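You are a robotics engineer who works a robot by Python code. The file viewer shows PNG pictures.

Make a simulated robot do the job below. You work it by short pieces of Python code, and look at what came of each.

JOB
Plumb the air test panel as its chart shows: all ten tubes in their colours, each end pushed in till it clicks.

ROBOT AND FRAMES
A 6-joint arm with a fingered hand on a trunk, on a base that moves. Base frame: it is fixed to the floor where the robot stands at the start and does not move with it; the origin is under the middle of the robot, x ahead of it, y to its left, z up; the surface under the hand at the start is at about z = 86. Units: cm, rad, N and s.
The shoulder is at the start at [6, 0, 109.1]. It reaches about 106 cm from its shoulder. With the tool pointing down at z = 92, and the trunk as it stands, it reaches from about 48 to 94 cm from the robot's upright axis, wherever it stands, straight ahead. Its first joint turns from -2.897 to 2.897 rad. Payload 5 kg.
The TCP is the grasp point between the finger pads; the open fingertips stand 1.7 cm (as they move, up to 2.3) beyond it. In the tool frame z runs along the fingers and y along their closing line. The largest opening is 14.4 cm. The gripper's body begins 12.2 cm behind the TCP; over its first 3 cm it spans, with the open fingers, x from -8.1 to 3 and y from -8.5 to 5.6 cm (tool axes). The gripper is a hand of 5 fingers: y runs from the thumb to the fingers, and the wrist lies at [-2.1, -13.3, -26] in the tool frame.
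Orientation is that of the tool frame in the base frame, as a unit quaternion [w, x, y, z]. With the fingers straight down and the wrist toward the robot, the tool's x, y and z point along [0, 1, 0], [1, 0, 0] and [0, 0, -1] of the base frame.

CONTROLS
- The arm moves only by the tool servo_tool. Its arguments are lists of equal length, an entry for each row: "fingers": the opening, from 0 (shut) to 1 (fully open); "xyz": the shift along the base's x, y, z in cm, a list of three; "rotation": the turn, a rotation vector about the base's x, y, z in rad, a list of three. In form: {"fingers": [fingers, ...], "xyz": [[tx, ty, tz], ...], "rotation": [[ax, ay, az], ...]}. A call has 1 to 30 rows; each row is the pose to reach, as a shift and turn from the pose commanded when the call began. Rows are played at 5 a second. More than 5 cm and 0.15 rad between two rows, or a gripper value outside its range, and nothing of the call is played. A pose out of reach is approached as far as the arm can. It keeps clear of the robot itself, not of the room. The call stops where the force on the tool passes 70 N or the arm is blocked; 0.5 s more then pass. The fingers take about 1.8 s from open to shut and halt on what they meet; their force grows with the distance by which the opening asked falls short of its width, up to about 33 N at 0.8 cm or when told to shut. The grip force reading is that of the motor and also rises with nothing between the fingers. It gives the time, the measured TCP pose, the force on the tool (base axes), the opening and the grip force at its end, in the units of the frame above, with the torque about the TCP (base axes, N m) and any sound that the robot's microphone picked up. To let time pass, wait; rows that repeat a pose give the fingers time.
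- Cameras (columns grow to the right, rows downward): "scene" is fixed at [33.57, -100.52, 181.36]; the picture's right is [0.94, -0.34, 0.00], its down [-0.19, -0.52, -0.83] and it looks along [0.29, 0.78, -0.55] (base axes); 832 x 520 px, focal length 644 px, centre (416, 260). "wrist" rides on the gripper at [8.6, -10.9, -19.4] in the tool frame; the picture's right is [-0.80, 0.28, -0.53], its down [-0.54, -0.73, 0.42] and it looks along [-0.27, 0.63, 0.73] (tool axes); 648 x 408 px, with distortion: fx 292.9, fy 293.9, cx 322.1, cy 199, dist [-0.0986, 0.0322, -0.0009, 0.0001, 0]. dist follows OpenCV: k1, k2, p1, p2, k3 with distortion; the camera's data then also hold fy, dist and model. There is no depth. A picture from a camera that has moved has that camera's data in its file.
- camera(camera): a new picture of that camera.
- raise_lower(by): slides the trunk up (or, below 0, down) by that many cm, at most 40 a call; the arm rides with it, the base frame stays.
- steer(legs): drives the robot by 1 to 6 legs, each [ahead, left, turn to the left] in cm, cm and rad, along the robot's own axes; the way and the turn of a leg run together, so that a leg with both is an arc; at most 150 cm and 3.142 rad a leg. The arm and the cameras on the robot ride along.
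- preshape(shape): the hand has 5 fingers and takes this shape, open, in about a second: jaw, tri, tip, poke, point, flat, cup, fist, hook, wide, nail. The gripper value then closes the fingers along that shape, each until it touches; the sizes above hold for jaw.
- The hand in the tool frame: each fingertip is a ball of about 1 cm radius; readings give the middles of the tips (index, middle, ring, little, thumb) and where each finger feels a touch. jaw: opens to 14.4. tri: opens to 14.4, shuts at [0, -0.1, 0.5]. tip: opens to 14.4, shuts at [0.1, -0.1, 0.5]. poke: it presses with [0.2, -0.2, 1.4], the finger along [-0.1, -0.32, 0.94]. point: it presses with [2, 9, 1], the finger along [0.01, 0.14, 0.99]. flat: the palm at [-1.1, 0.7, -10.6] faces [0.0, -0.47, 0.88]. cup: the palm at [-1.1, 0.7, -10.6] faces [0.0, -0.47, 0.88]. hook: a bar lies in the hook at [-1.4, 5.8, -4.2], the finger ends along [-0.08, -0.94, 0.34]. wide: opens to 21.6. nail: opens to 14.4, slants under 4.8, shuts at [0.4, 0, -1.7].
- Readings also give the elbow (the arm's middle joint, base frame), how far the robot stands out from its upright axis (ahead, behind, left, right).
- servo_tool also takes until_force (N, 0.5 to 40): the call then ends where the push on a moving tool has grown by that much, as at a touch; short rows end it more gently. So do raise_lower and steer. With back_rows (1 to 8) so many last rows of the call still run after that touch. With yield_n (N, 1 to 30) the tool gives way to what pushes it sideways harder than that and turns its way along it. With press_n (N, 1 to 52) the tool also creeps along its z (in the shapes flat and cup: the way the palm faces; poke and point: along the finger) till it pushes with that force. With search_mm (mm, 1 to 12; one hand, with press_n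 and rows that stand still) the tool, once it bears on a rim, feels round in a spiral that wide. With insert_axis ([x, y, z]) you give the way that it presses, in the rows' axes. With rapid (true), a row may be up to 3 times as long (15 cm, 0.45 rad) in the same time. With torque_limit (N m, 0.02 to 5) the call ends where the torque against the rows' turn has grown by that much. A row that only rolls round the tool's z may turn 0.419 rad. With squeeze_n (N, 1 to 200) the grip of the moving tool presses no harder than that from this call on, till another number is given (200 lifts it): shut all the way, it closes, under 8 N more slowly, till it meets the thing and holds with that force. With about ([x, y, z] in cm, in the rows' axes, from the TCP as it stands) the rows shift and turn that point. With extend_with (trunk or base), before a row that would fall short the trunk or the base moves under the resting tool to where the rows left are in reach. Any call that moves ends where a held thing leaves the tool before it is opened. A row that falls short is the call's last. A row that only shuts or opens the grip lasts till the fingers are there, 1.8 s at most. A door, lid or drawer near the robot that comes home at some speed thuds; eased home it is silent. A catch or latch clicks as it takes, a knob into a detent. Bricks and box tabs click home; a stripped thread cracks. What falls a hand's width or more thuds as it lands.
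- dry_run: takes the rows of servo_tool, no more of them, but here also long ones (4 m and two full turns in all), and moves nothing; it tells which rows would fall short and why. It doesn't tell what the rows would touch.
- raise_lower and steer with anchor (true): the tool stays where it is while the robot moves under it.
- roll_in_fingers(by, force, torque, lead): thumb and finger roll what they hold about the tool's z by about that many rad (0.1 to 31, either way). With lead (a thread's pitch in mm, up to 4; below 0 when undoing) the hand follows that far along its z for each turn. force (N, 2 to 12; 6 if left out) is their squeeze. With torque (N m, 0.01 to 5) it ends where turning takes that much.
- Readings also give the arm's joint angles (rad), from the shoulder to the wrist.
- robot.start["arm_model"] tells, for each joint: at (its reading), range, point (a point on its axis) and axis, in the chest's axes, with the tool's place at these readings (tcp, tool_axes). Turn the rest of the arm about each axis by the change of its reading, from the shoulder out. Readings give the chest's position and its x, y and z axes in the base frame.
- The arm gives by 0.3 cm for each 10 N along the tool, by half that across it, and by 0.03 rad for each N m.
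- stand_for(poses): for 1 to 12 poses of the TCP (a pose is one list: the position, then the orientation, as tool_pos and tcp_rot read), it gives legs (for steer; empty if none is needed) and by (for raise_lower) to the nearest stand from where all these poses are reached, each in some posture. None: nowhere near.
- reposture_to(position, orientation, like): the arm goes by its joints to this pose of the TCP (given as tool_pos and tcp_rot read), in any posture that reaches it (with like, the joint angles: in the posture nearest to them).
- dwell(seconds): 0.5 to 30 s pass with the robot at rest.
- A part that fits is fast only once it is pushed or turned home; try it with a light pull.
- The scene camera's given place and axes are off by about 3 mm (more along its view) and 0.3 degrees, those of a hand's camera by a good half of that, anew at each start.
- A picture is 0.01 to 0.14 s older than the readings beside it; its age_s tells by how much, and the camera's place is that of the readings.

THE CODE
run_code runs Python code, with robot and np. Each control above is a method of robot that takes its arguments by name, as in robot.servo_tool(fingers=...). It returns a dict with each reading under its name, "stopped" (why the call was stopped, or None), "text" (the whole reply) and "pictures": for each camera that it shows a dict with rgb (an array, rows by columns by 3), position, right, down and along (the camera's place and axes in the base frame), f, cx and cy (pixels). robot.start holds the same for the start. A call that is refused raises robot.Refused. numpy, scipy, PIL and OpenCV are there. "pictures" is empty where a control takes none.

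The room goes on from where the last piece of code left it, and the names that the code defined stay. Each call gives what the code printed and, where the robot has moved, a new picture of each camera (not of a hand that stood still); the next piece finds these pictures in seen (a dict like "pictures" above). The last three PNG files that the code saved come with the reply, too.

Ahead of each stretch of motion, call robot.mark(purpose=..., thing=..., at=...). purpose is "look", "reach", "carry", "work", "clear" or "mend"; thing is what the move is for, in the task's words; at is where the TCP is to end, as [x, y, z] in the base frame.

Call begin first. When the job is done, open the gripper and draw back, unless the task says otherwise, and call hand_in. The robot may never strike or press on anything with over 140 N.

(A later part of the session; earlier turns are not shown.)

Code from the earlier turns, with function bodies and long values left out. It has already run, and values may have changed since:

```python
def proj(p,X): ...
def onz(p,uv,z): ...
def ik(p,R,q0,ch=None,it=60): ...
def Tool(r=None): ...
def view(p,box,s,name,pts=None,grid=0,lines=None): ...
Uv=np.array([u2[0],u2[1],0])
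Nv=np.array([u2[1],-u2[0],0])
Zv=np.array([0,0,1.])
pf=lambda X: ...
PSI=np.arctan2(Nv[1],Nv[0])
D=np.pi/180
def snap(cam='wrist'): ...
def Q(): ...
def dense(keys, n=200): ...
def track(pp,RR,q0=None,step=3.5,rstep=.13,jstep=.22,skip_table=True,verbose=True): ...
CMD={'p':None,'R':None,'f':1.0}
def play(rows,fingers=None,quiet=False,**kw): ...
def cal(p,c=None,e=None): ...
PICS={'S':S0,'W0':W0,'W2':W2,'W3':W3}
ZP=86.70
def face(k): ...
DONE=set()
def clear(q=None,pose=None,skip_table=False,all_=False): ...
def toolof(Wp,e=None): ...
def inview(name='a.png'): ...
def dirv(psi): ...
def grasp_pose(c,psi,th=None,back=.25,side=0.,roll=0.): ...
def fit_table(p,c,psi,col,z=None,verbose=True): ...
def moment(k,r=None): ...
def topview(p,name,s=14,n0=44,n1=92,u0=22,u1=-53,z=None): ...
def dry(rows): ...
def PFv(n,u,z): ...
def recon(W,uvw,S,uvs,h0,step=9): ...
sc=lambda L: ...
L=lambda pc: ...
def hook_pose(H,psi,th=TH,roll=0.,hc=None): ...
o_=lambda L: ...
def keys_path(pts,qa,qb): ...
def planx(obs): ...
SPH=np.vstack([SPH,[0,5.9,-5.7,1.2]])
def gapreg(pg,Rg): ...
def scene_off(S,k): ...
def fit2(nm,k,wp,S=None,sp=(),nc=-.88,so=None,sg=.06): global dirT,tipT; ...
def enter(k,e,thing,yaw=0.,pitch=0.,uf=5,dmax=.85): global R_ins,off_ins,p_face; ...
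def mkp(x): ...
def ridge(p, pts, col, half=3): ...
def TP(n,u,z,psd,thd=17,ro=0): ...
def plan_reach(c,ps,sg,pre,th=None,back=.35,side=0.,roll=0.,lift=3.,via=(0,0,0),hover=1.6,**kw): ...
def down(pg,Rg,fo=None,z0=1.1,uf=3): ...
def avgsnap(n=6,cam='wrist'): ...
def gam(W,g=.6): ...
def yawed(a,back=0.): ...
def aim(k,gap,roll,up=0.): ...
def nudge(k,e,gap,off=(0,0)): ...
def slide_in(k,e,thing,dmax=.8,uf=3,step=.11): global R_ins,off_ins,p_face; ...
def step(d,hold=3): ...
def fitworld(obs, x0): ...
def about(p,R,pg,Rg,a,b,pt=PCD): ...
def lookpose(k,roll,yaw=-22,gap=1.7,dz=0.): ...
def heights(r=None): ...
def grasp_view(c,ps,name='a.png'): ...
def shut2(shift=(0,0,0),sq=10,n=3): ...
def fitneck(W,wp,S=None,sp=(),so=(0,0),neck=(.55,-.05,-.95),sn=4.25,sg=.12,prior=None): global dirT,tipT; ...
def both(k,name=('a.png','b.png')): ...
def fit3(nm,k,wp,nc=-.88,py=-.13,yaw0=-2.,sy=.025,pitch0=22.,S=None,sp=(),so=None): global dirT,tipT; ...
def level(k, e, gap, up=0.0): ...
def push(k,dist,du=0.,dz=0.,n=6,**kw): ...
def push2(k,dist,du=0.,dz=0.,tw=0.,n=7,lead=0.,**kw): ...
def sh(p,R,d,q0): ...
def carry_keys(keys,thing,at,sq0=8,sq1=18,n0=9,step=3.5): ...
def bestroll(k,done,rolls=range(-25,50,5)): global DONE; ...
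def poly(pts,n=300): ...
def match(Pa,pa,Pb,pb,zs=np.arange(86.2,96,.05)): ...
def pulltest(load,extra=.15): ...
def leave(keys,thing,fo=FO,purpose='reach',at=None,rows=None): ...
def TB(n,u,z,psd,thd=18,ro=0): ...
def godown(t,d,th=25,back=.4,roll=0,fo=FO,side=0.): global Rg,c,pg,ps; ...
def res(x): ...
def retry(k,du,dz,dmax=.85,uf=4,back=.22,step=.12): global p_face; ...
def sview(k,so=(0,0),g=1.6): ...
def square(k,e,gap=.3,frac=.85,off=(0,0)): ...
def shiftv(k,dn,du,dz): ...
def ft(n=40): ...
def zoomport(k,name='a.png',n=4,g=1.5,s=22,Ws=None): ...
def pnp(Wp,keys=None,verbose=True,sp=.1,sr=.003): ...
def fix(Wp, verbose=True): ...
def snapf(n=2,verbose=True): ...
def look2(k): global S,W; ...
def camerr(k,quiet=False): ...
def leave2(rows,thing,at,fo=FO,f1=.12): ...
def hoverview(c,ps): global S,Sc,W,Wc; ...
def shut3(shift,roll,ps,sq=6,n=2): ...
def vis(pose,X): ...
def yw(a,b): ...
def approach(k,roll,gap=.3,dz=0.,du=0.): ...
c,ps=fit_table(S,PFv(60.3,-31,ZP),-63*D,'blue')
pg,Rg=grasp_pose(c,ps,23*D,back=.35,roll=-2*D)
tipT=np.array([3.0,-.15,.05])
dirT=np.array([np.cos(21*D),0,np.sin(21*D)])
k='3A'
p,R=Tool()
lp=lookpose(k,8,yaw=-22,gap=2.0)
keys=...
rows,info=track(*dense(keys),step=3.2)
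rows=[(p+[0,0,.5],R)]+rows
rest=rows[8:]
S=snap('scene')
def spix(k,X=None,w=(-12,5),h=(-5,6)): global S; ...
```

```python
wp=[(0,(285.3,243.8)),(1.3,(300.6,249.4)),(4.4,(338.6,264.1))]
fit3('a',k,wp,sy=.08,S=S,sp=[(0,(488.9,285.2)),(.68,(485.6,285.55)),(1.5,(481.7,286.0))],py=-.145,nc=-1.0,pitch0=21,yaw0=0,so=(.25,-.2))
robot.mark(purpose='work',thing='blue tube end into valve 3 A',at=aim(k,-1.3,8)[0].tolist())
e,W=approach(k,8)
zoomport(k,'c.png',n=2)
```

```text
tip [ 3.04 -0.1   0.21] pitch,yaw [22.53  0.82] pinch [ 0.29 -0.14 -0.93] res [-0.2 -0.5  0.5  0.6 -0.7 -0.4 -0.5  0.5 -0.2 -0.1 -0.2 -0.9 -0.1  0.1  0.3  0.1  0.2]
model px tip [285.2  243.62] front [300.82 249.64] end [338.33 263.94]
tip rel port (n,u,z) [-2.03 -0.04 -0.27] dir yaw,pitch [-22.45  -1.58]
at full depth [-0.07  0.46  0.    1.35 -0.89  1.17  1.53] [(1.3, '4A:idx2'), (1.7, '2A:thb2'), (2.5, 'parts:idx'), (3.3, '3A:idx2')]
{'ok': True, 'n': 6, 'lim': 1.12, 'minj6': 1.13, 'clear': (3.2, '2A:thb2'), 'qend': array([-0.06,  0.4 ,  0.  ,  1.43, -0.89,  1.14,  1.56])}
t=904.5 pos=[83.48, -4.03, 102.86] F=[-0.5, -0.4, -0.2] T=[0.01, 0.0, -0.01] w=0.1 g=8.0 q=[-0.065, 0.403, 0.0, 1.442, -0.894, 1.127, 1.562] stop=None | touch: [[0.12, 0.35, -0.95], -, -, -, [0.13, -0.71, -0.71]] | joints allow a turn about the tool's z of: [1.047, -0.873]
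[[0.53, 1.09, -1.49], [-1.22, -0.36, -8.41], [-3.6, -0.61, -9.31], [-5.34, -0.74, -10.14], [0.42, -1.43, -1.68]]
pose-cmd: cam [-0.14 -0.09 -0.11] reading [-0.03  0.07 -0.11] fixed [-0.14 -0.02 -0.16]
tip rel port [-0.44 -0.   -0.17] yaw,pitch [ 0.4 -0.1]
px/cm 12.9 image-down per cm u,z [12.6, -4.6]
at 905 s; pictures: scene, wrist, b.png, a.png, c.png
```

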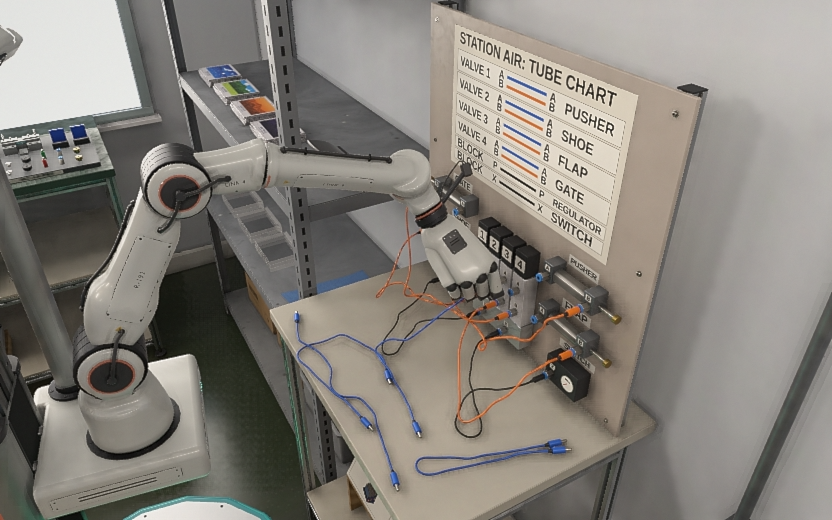

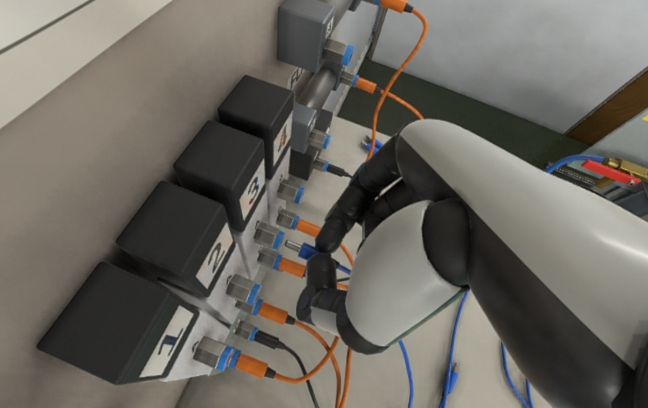

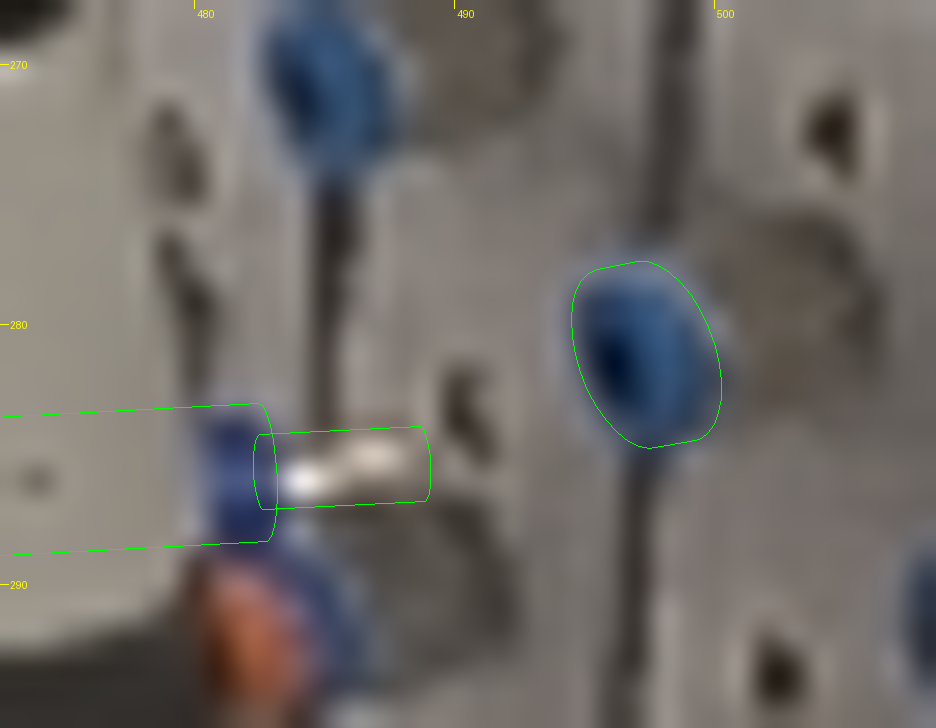

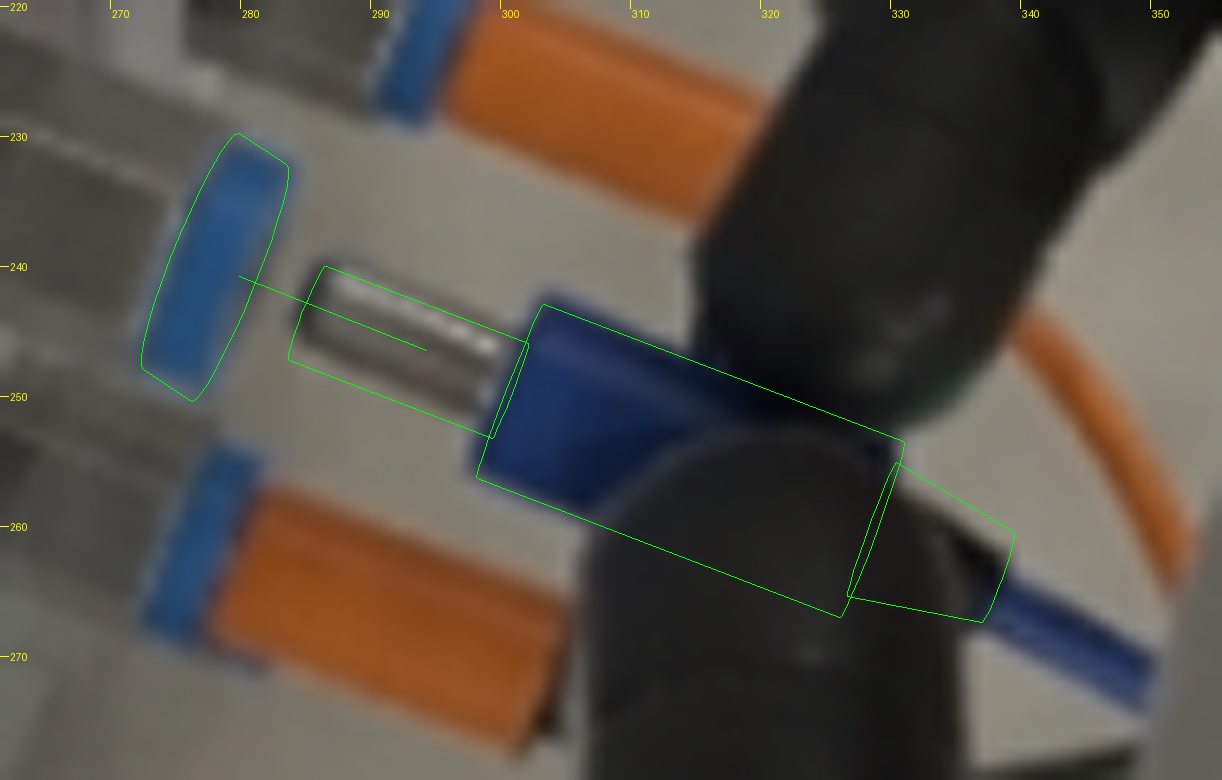

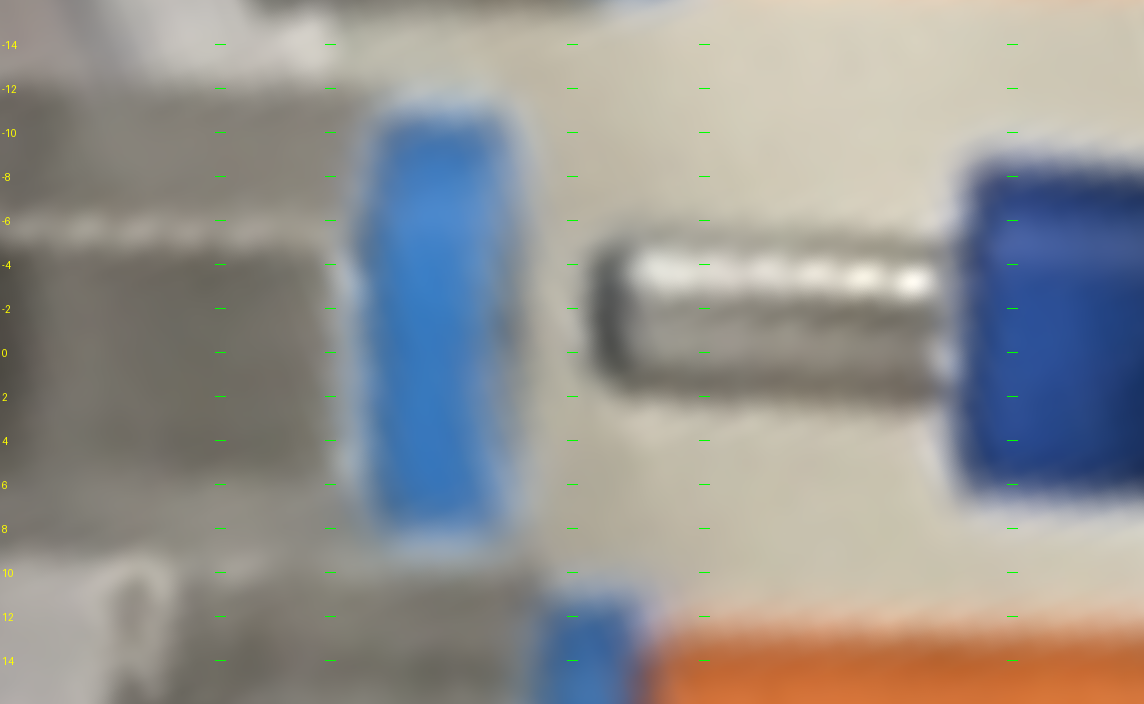

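```python
e=np.array([-.36,-.055,-.05])
r,dep=slide_in(k,e,'blue tube end into valve 3 A',dmax=.55,uf=3,step=.12)
e2,W=camerr(k);zoomport(k,'c.png',n=2)
```

```text
depth [ 0.21  0.04 -0.03] F [-0.9 -0.5 -0.1] w 0.17 g 12.3 stop stopped in row 7:  of 7 heard None [[0.21, 0.43, -0.88], None, None, None, [0.23, -0.67, -0.74]]
pose-cmd: cam [ 0.05 -0.28  0.08] reading [0. 0. 0.] fixed [-0.04 -0.16 -0.01]
tip rel port [ 0.21  0.02 -0.11] yaw,pitch [ 0.3 -0.1]
px/cm 12.9 image-down per cm u,z [12.6, -4.6]
at 907 s; pictures: scene, wrist, a.png, c.png
```

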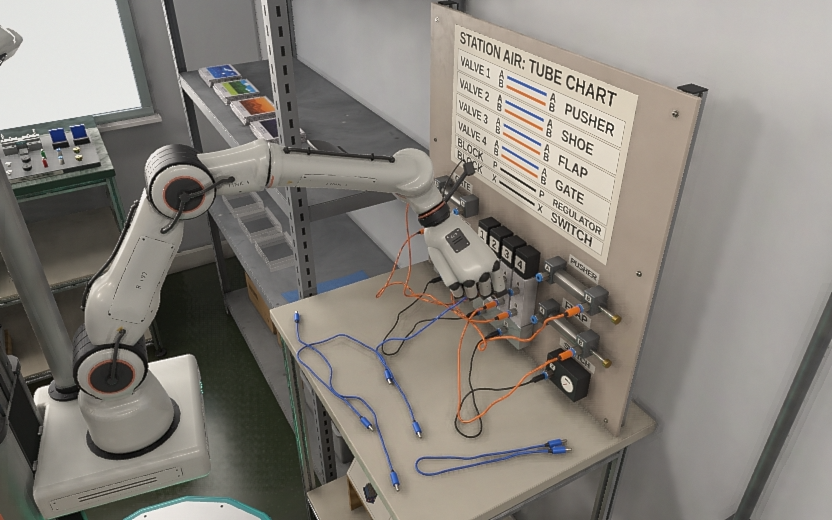

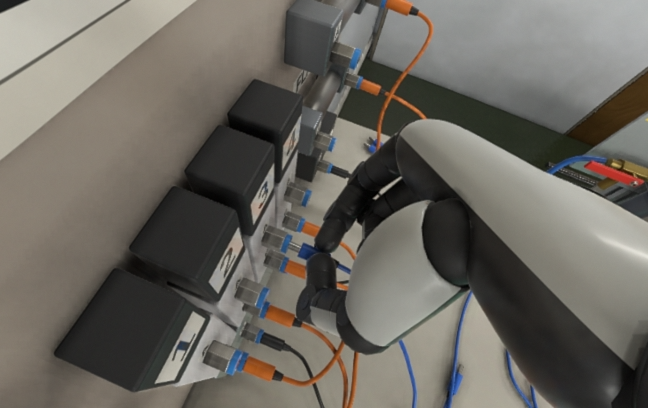

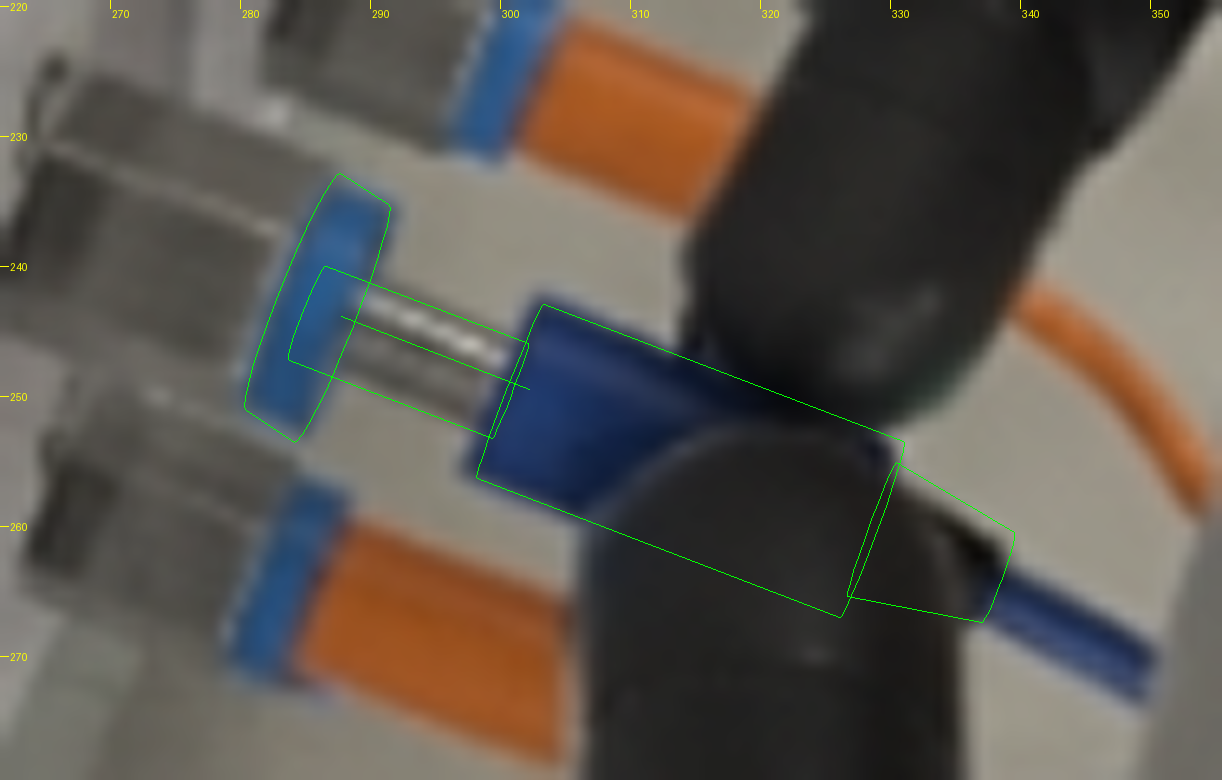

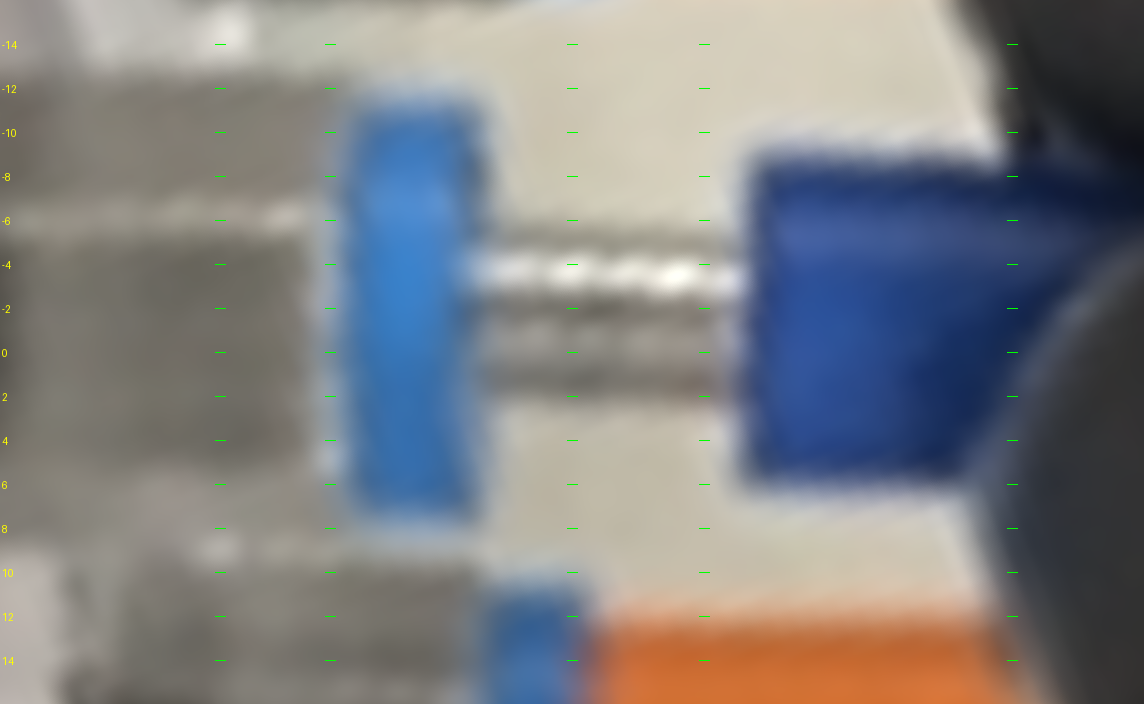

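```python
r,F=push2(k,1.6,du=.0,dz=.22,tw=-2,n=7,squeeze_n=200)
print(r['fingertips']);moment(k)
e2,W=camerr(k);zoomport(k,'c.png',n=2)
```

```text
t=908.4 pos=[85.13, -3.64, 103.01] F=[-17.4, 0.0, 1.7] T=[0.03, -0.14, 0.04] w=0.06 g=33.0 q=[-0.077, 0.473, 0.0, 1.333, -0.916, 1.206, 1.552] stop=None | touch: [[0.1, 0.41, -0.92], -, -, -, [0.29, -0.68, -0.65]] | joints allow a turn about the tool's z of: [0.873, -0.873] | heard: snap
hand depth [1.33 0.06 0.1 ] F [-17.2   2.9   1.7] HEARD snap
[[0.53, 1.09, -1.49], [-1.28, -0.3, -8.28], [-3.6, -0.61, -9.31], [-5.34, -0.74, -10.14], [0.17, -1.31, -1.88]]
F [-17.16   2.87   1.7 ] M at hole (n,u,z) [0.04 0.05 0.02]
pose-cmd: cam [-0.09 -0.18  0.01] reading [0. 0. 0.] fixed [-0.04 -0.13  0.01]
tip rel port [ 1.33 -0.04  0.03] yaw,pitch [-1.8 -0.5]
px/cm 12.9 image-down per cm u,z [12.5, -4.6]
at 908 s; pictures: scene, wrist, a.png, c.png
```

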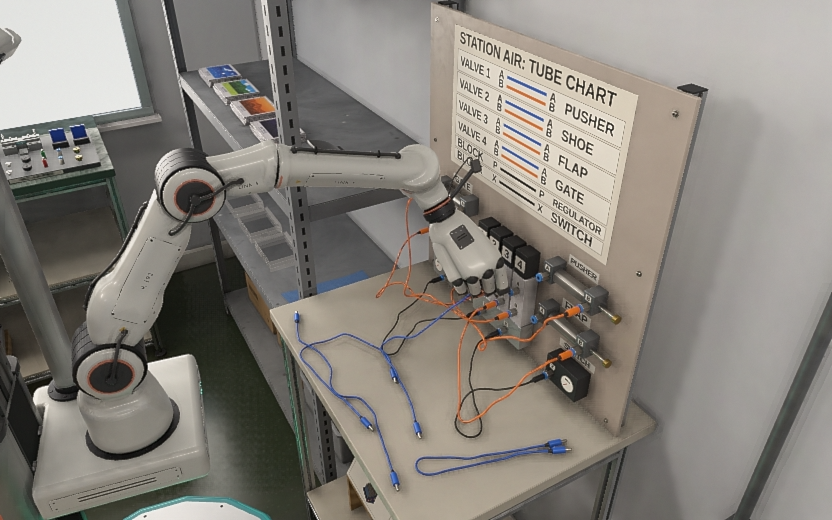

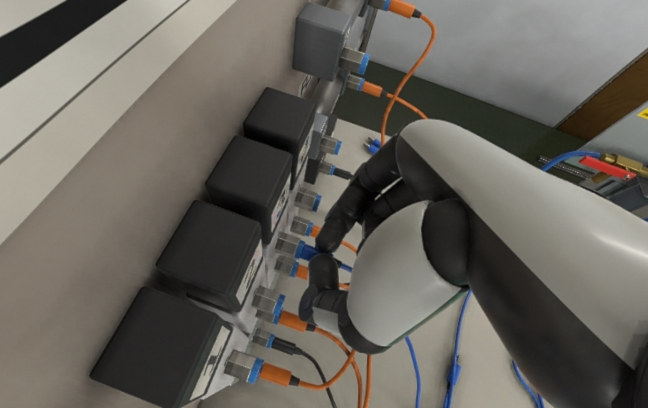

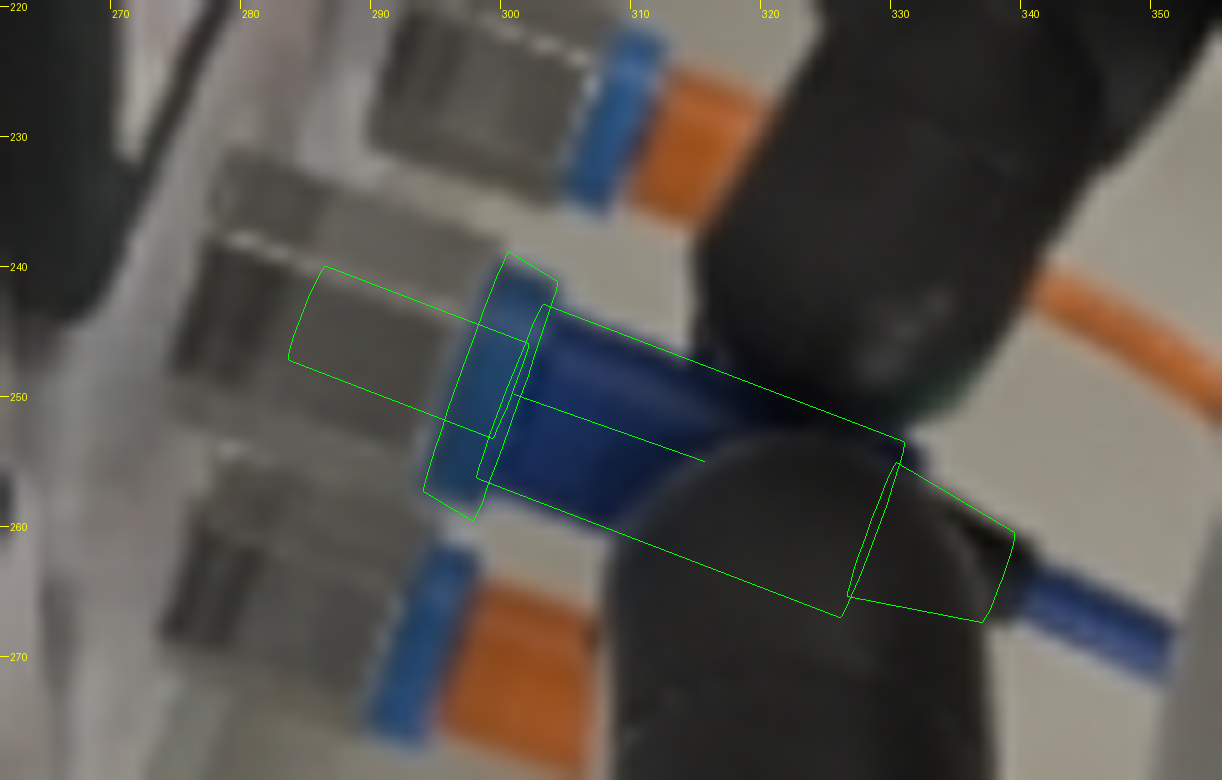

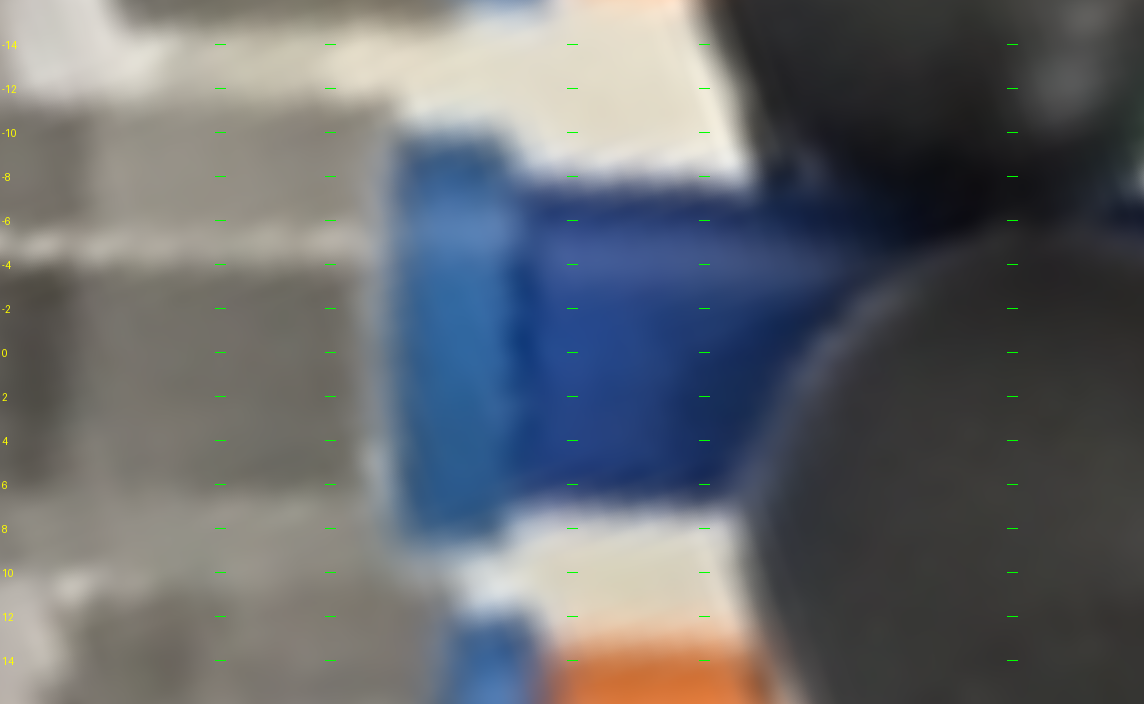

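```python
DONE.add(k)
F=pulltest(15,extra=.2)
def survey(box=(270,270,560,500),s=5):
    global S
    Ss=[snap('scene') for i in range(3)];S=dict(Ss[0]);S['rgb']=np.mean([s_['rgb'] for s_ in Ss],0).round().astype(np.uint8);topview(S,'b.png');view(S,box,s,'c.png',None,20)
survey();W=snap();view(W,(330,200,560,408),5,'a.png',None,20)
```

```text
t=909.3 pos=[85.06, -3.66, 103.13] F=[8.1, 2.7, -1.4] T=[0.0, 0.08, 0.07] w=0.0 g=33.1 q=[-0.077, 0.457, 0.0, 1.353, -0.915, 1.196, 1.555] stop=None | touch: [[0.16, 0.42, -0.89], -, -, -, [0.2, -0.72, -0.71]] | joints allow a turn about the tool's z of: [0.873, -0.873]
pull F [ 8.4  1.3 -1.4] None
at 909 s; pictures: scene, wrist, b.png, c.png, a.png
```

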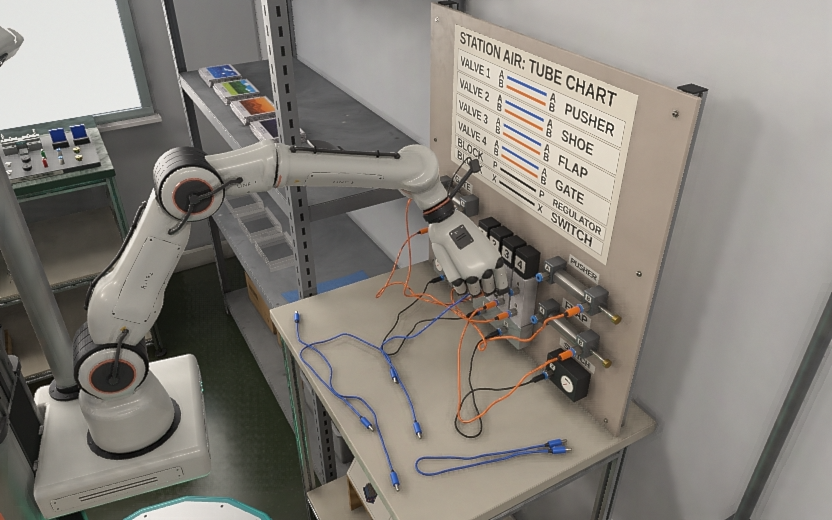

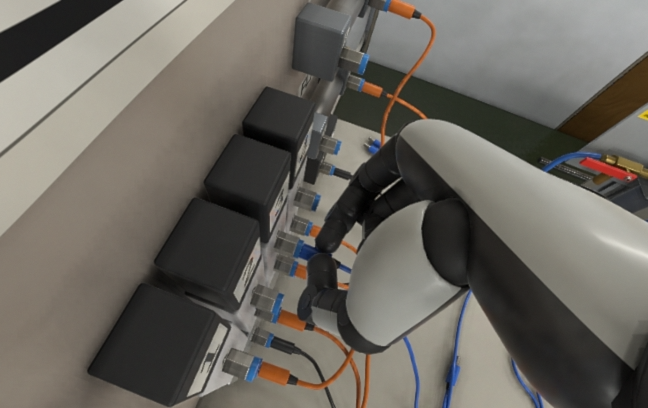

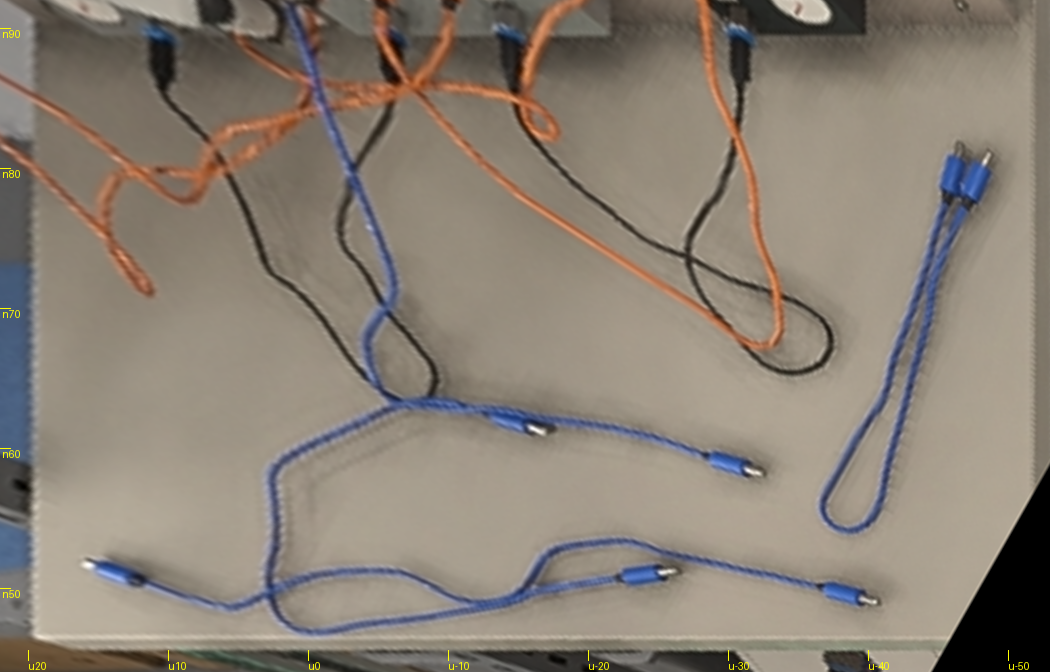

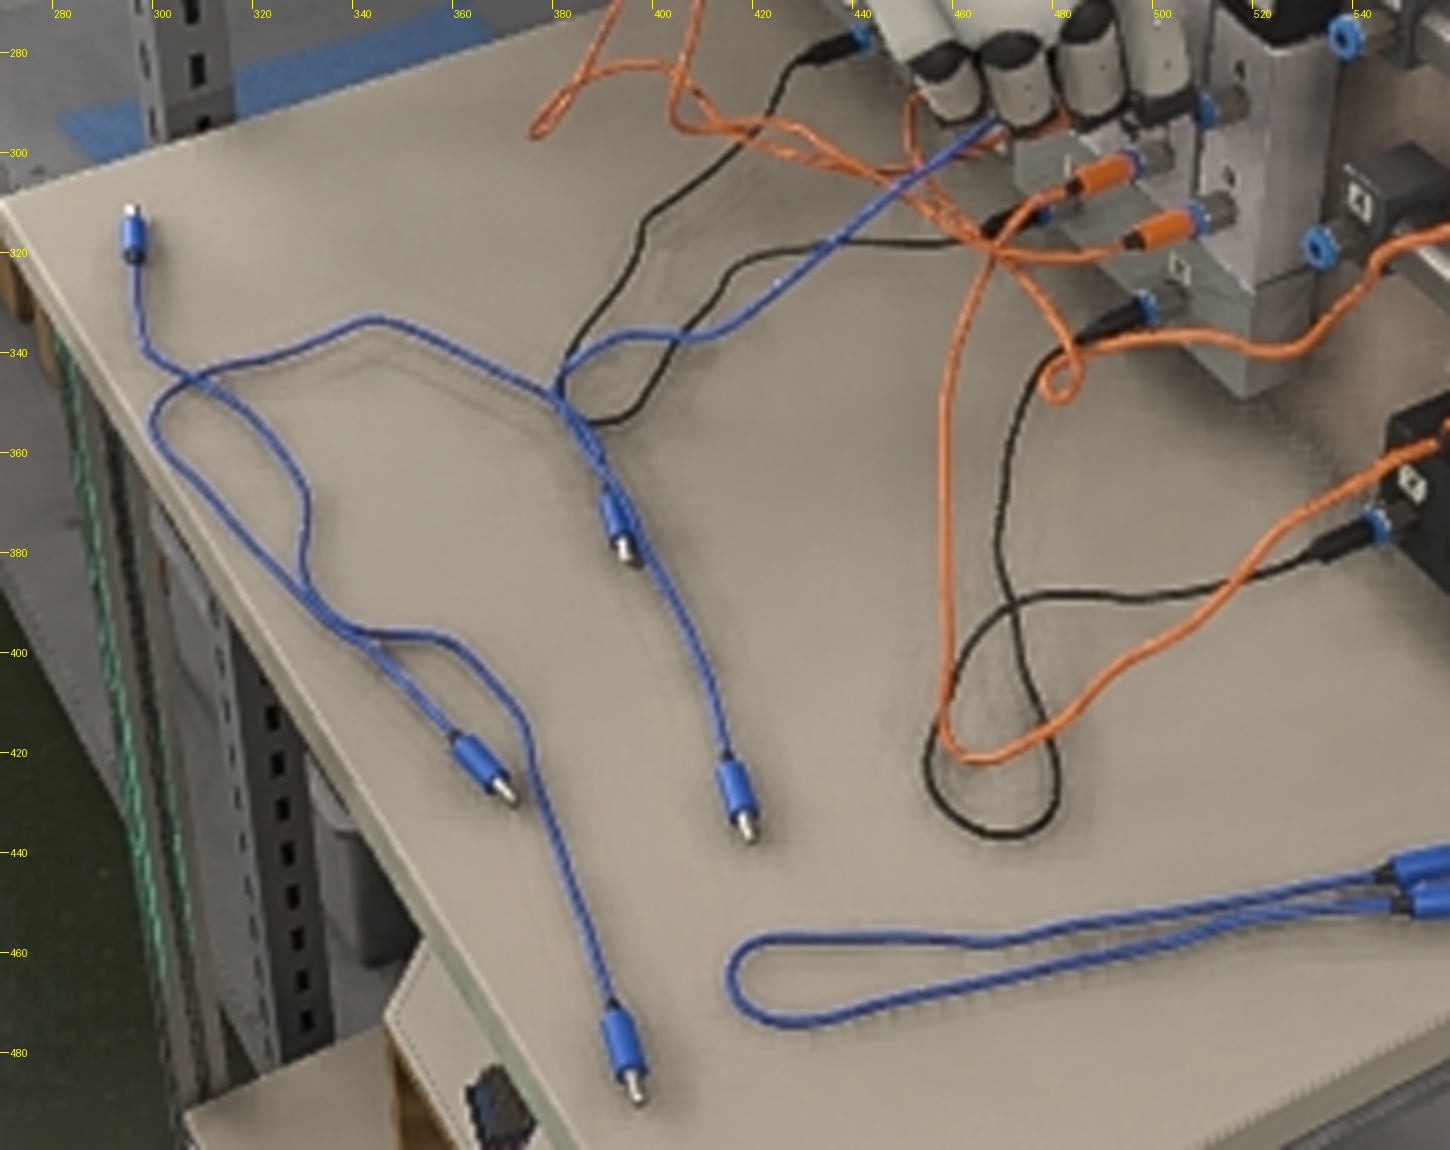

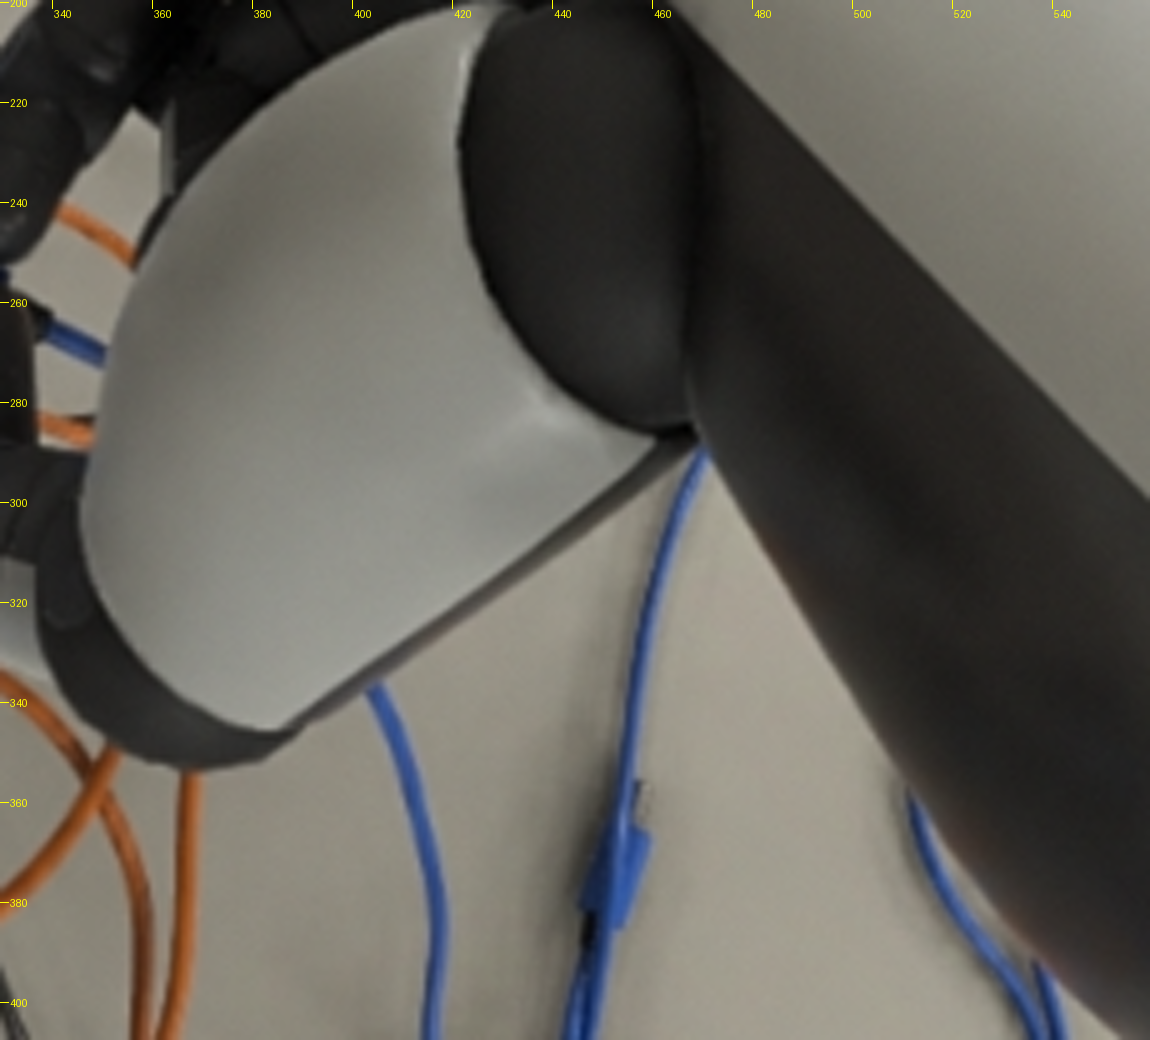

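```python
c,ps=fit_table(S,PFv(58.5,-30.6,ZP),-95*D,'blue')
def epi(Wp,wpts,poly):
    Wc=cal(Wp);Sc=cal(S);poly=np.array(poly,float);P=np.vstack([a+(b-a)*np.linspace(0,1,20)[:,None] for a,b in zip(poly[:-1],poly[1:])])
    for uv in wpts:
        X=np.array([onz(Wc,uv,z) for z in np.arange(86.3,116,.1)]);U=np.array([proj(Sc,x) for x in X]);dd=np.linalg.norm(U[:,None]-P[None],axis=2).min(1);i=dd.argmin();print(uv,pf(X[i]).round(1),round(dd[i],1))
view(PICS['a'],(240,0,400,260),5,'a.png',None,20)
epi(PICS['a'],[(322,10),(311,42),(303,80),(302,120),(306,160),(313,188),(330,201)],[(565,315),(556,317),(547,319),(543,323),(541,329),(534,334),(528,339),(520,339),(510,337),(497,338),(486,340)])
```

```text
plug [ 63.   -20.05  86.7 ] nuz [ 58.84 -30.15  86.7 ] psi -96.0 corr 0.915
(322, 10) [ 80.  -38.8 110.5] 0.1
(311, 42) [ 80.8 -37.3 108. ] 0.2
(303, 80) [ 81.3 -35.5 104.7] 0.2
(302, 120) [ 81.  -32.9 101.4] 0.2
(306, 160) [ 80.5 -29.   99.3] 0.3
(313, 188) [ 79.5 -26.5  97.6] 0.3
(330, 201) [ 77.5 -25.3  96.9] 0.4
at 909 s; pictures: a.png
```

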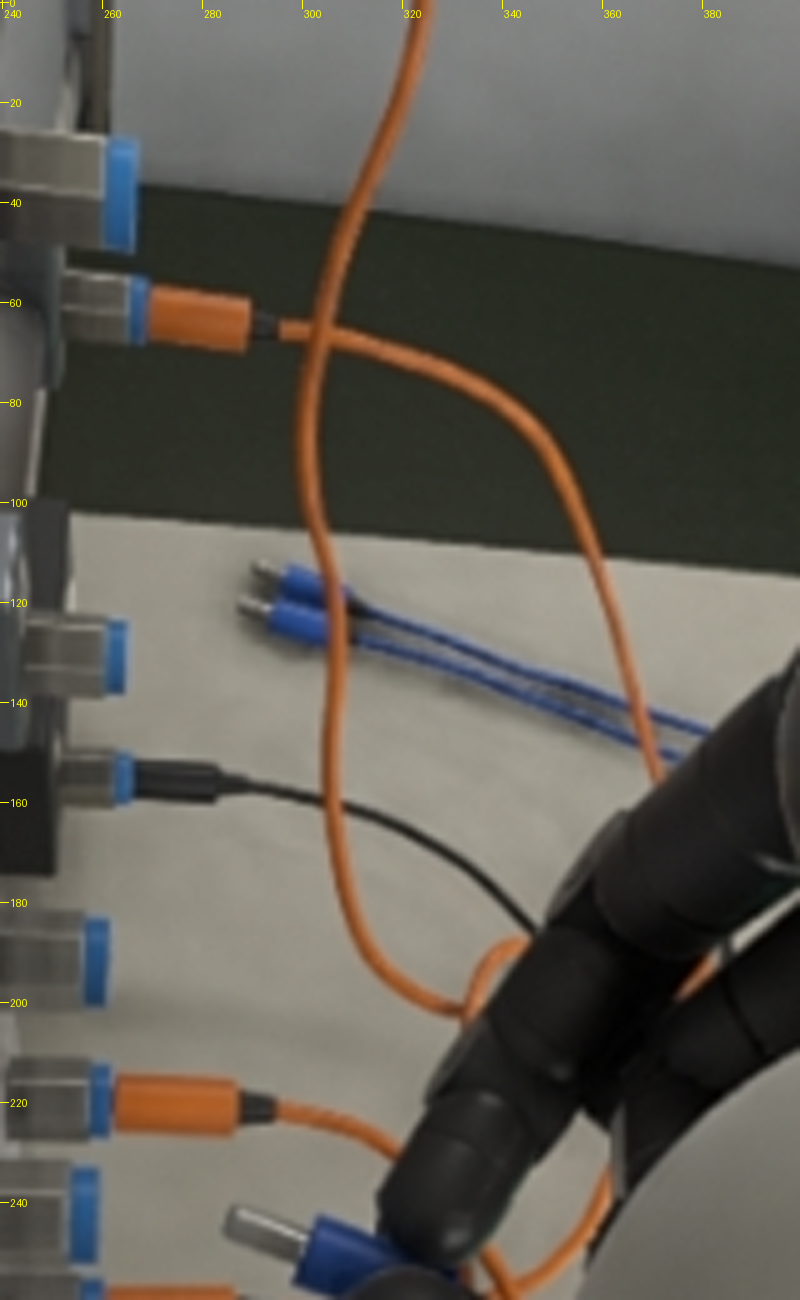

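```python
def goreach(c,ps,mid,thing,th=22,ro=-2,fo=.12,step=3.8,back=.38,go=True,f1=.12):
    global rows,pg,Rg
    p,R=Tool();zt=R[:,2]
    pg,Rg=grasp_pose(c,ps,th*D,back=back,roll=ro*D);cn=pf(c)
    keys=[(p,R),(p-1.3*zt-.4*Nv,R),(p-2.8*zt-2.6*Nv,R)]+mid+[(pg+[0,0,3.4],Rg),(pg+[0,0,2.2],Rg)]
    rows,info=track(*dense(keys),step=step)
    qg=ik(pg,Rg,info['qend'])[0];print('at grasp',qg.round(2),clear(qg,skip_table=True,all_=True)[:3],'wrist',pf(pg+Rg@SPH[13,:3]).round(0),'cam',pf(pg+Rg@SPH[14,:3]).round(0))
    if go:
        assert info['ok'] and info['lim']>.02 and info['clear'][0]>.3
        r=leave2(rows,thing,pg,fo=fo,f1=f1);hoverview(c,ps);return r
r=goreach(c,ps,[TP(74,-19.5,109,-3,22,7),TP(64,-25.5,105,-45,22,3),TP(59.2,-29.5,96,-87,22,-1)],'other end of the blue tube')
```

```text
{'ok': True, 'n': 19, 'lim': 0.53, 'minj6': 1.2, 'clear': (0.8, '3A:idx'), 'qend': array([ 0.14,  0.81,  0.  ,  1.23, -1.15,  2.26,  2.45])}
at grasp [ 0.14  0.84  0.    1.24 -1.11  2.2   2.5 ] [(1.1, 'table:thb2'), (3.2, '3A:wrist'), (4.7, '4A:wrist')] wrist [ 75. -22. 109.] cam [ 70. -34. 107.]
t=916.3 pos=[62.32, -20.03, 87.79] F=[-0.7, -0.1, 0.3] T=[0.01, -0.01, -0.02] w=1.81 g=0.0 q=[0.147, 0.799, 0.0, 1.241, -1.143, 2.25, 2.471] stop=None | joints allow a turn about the tool's z of: [0.524, -2.967]
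at 916 s; pictures: scene, wrist, a.png, b.png
```

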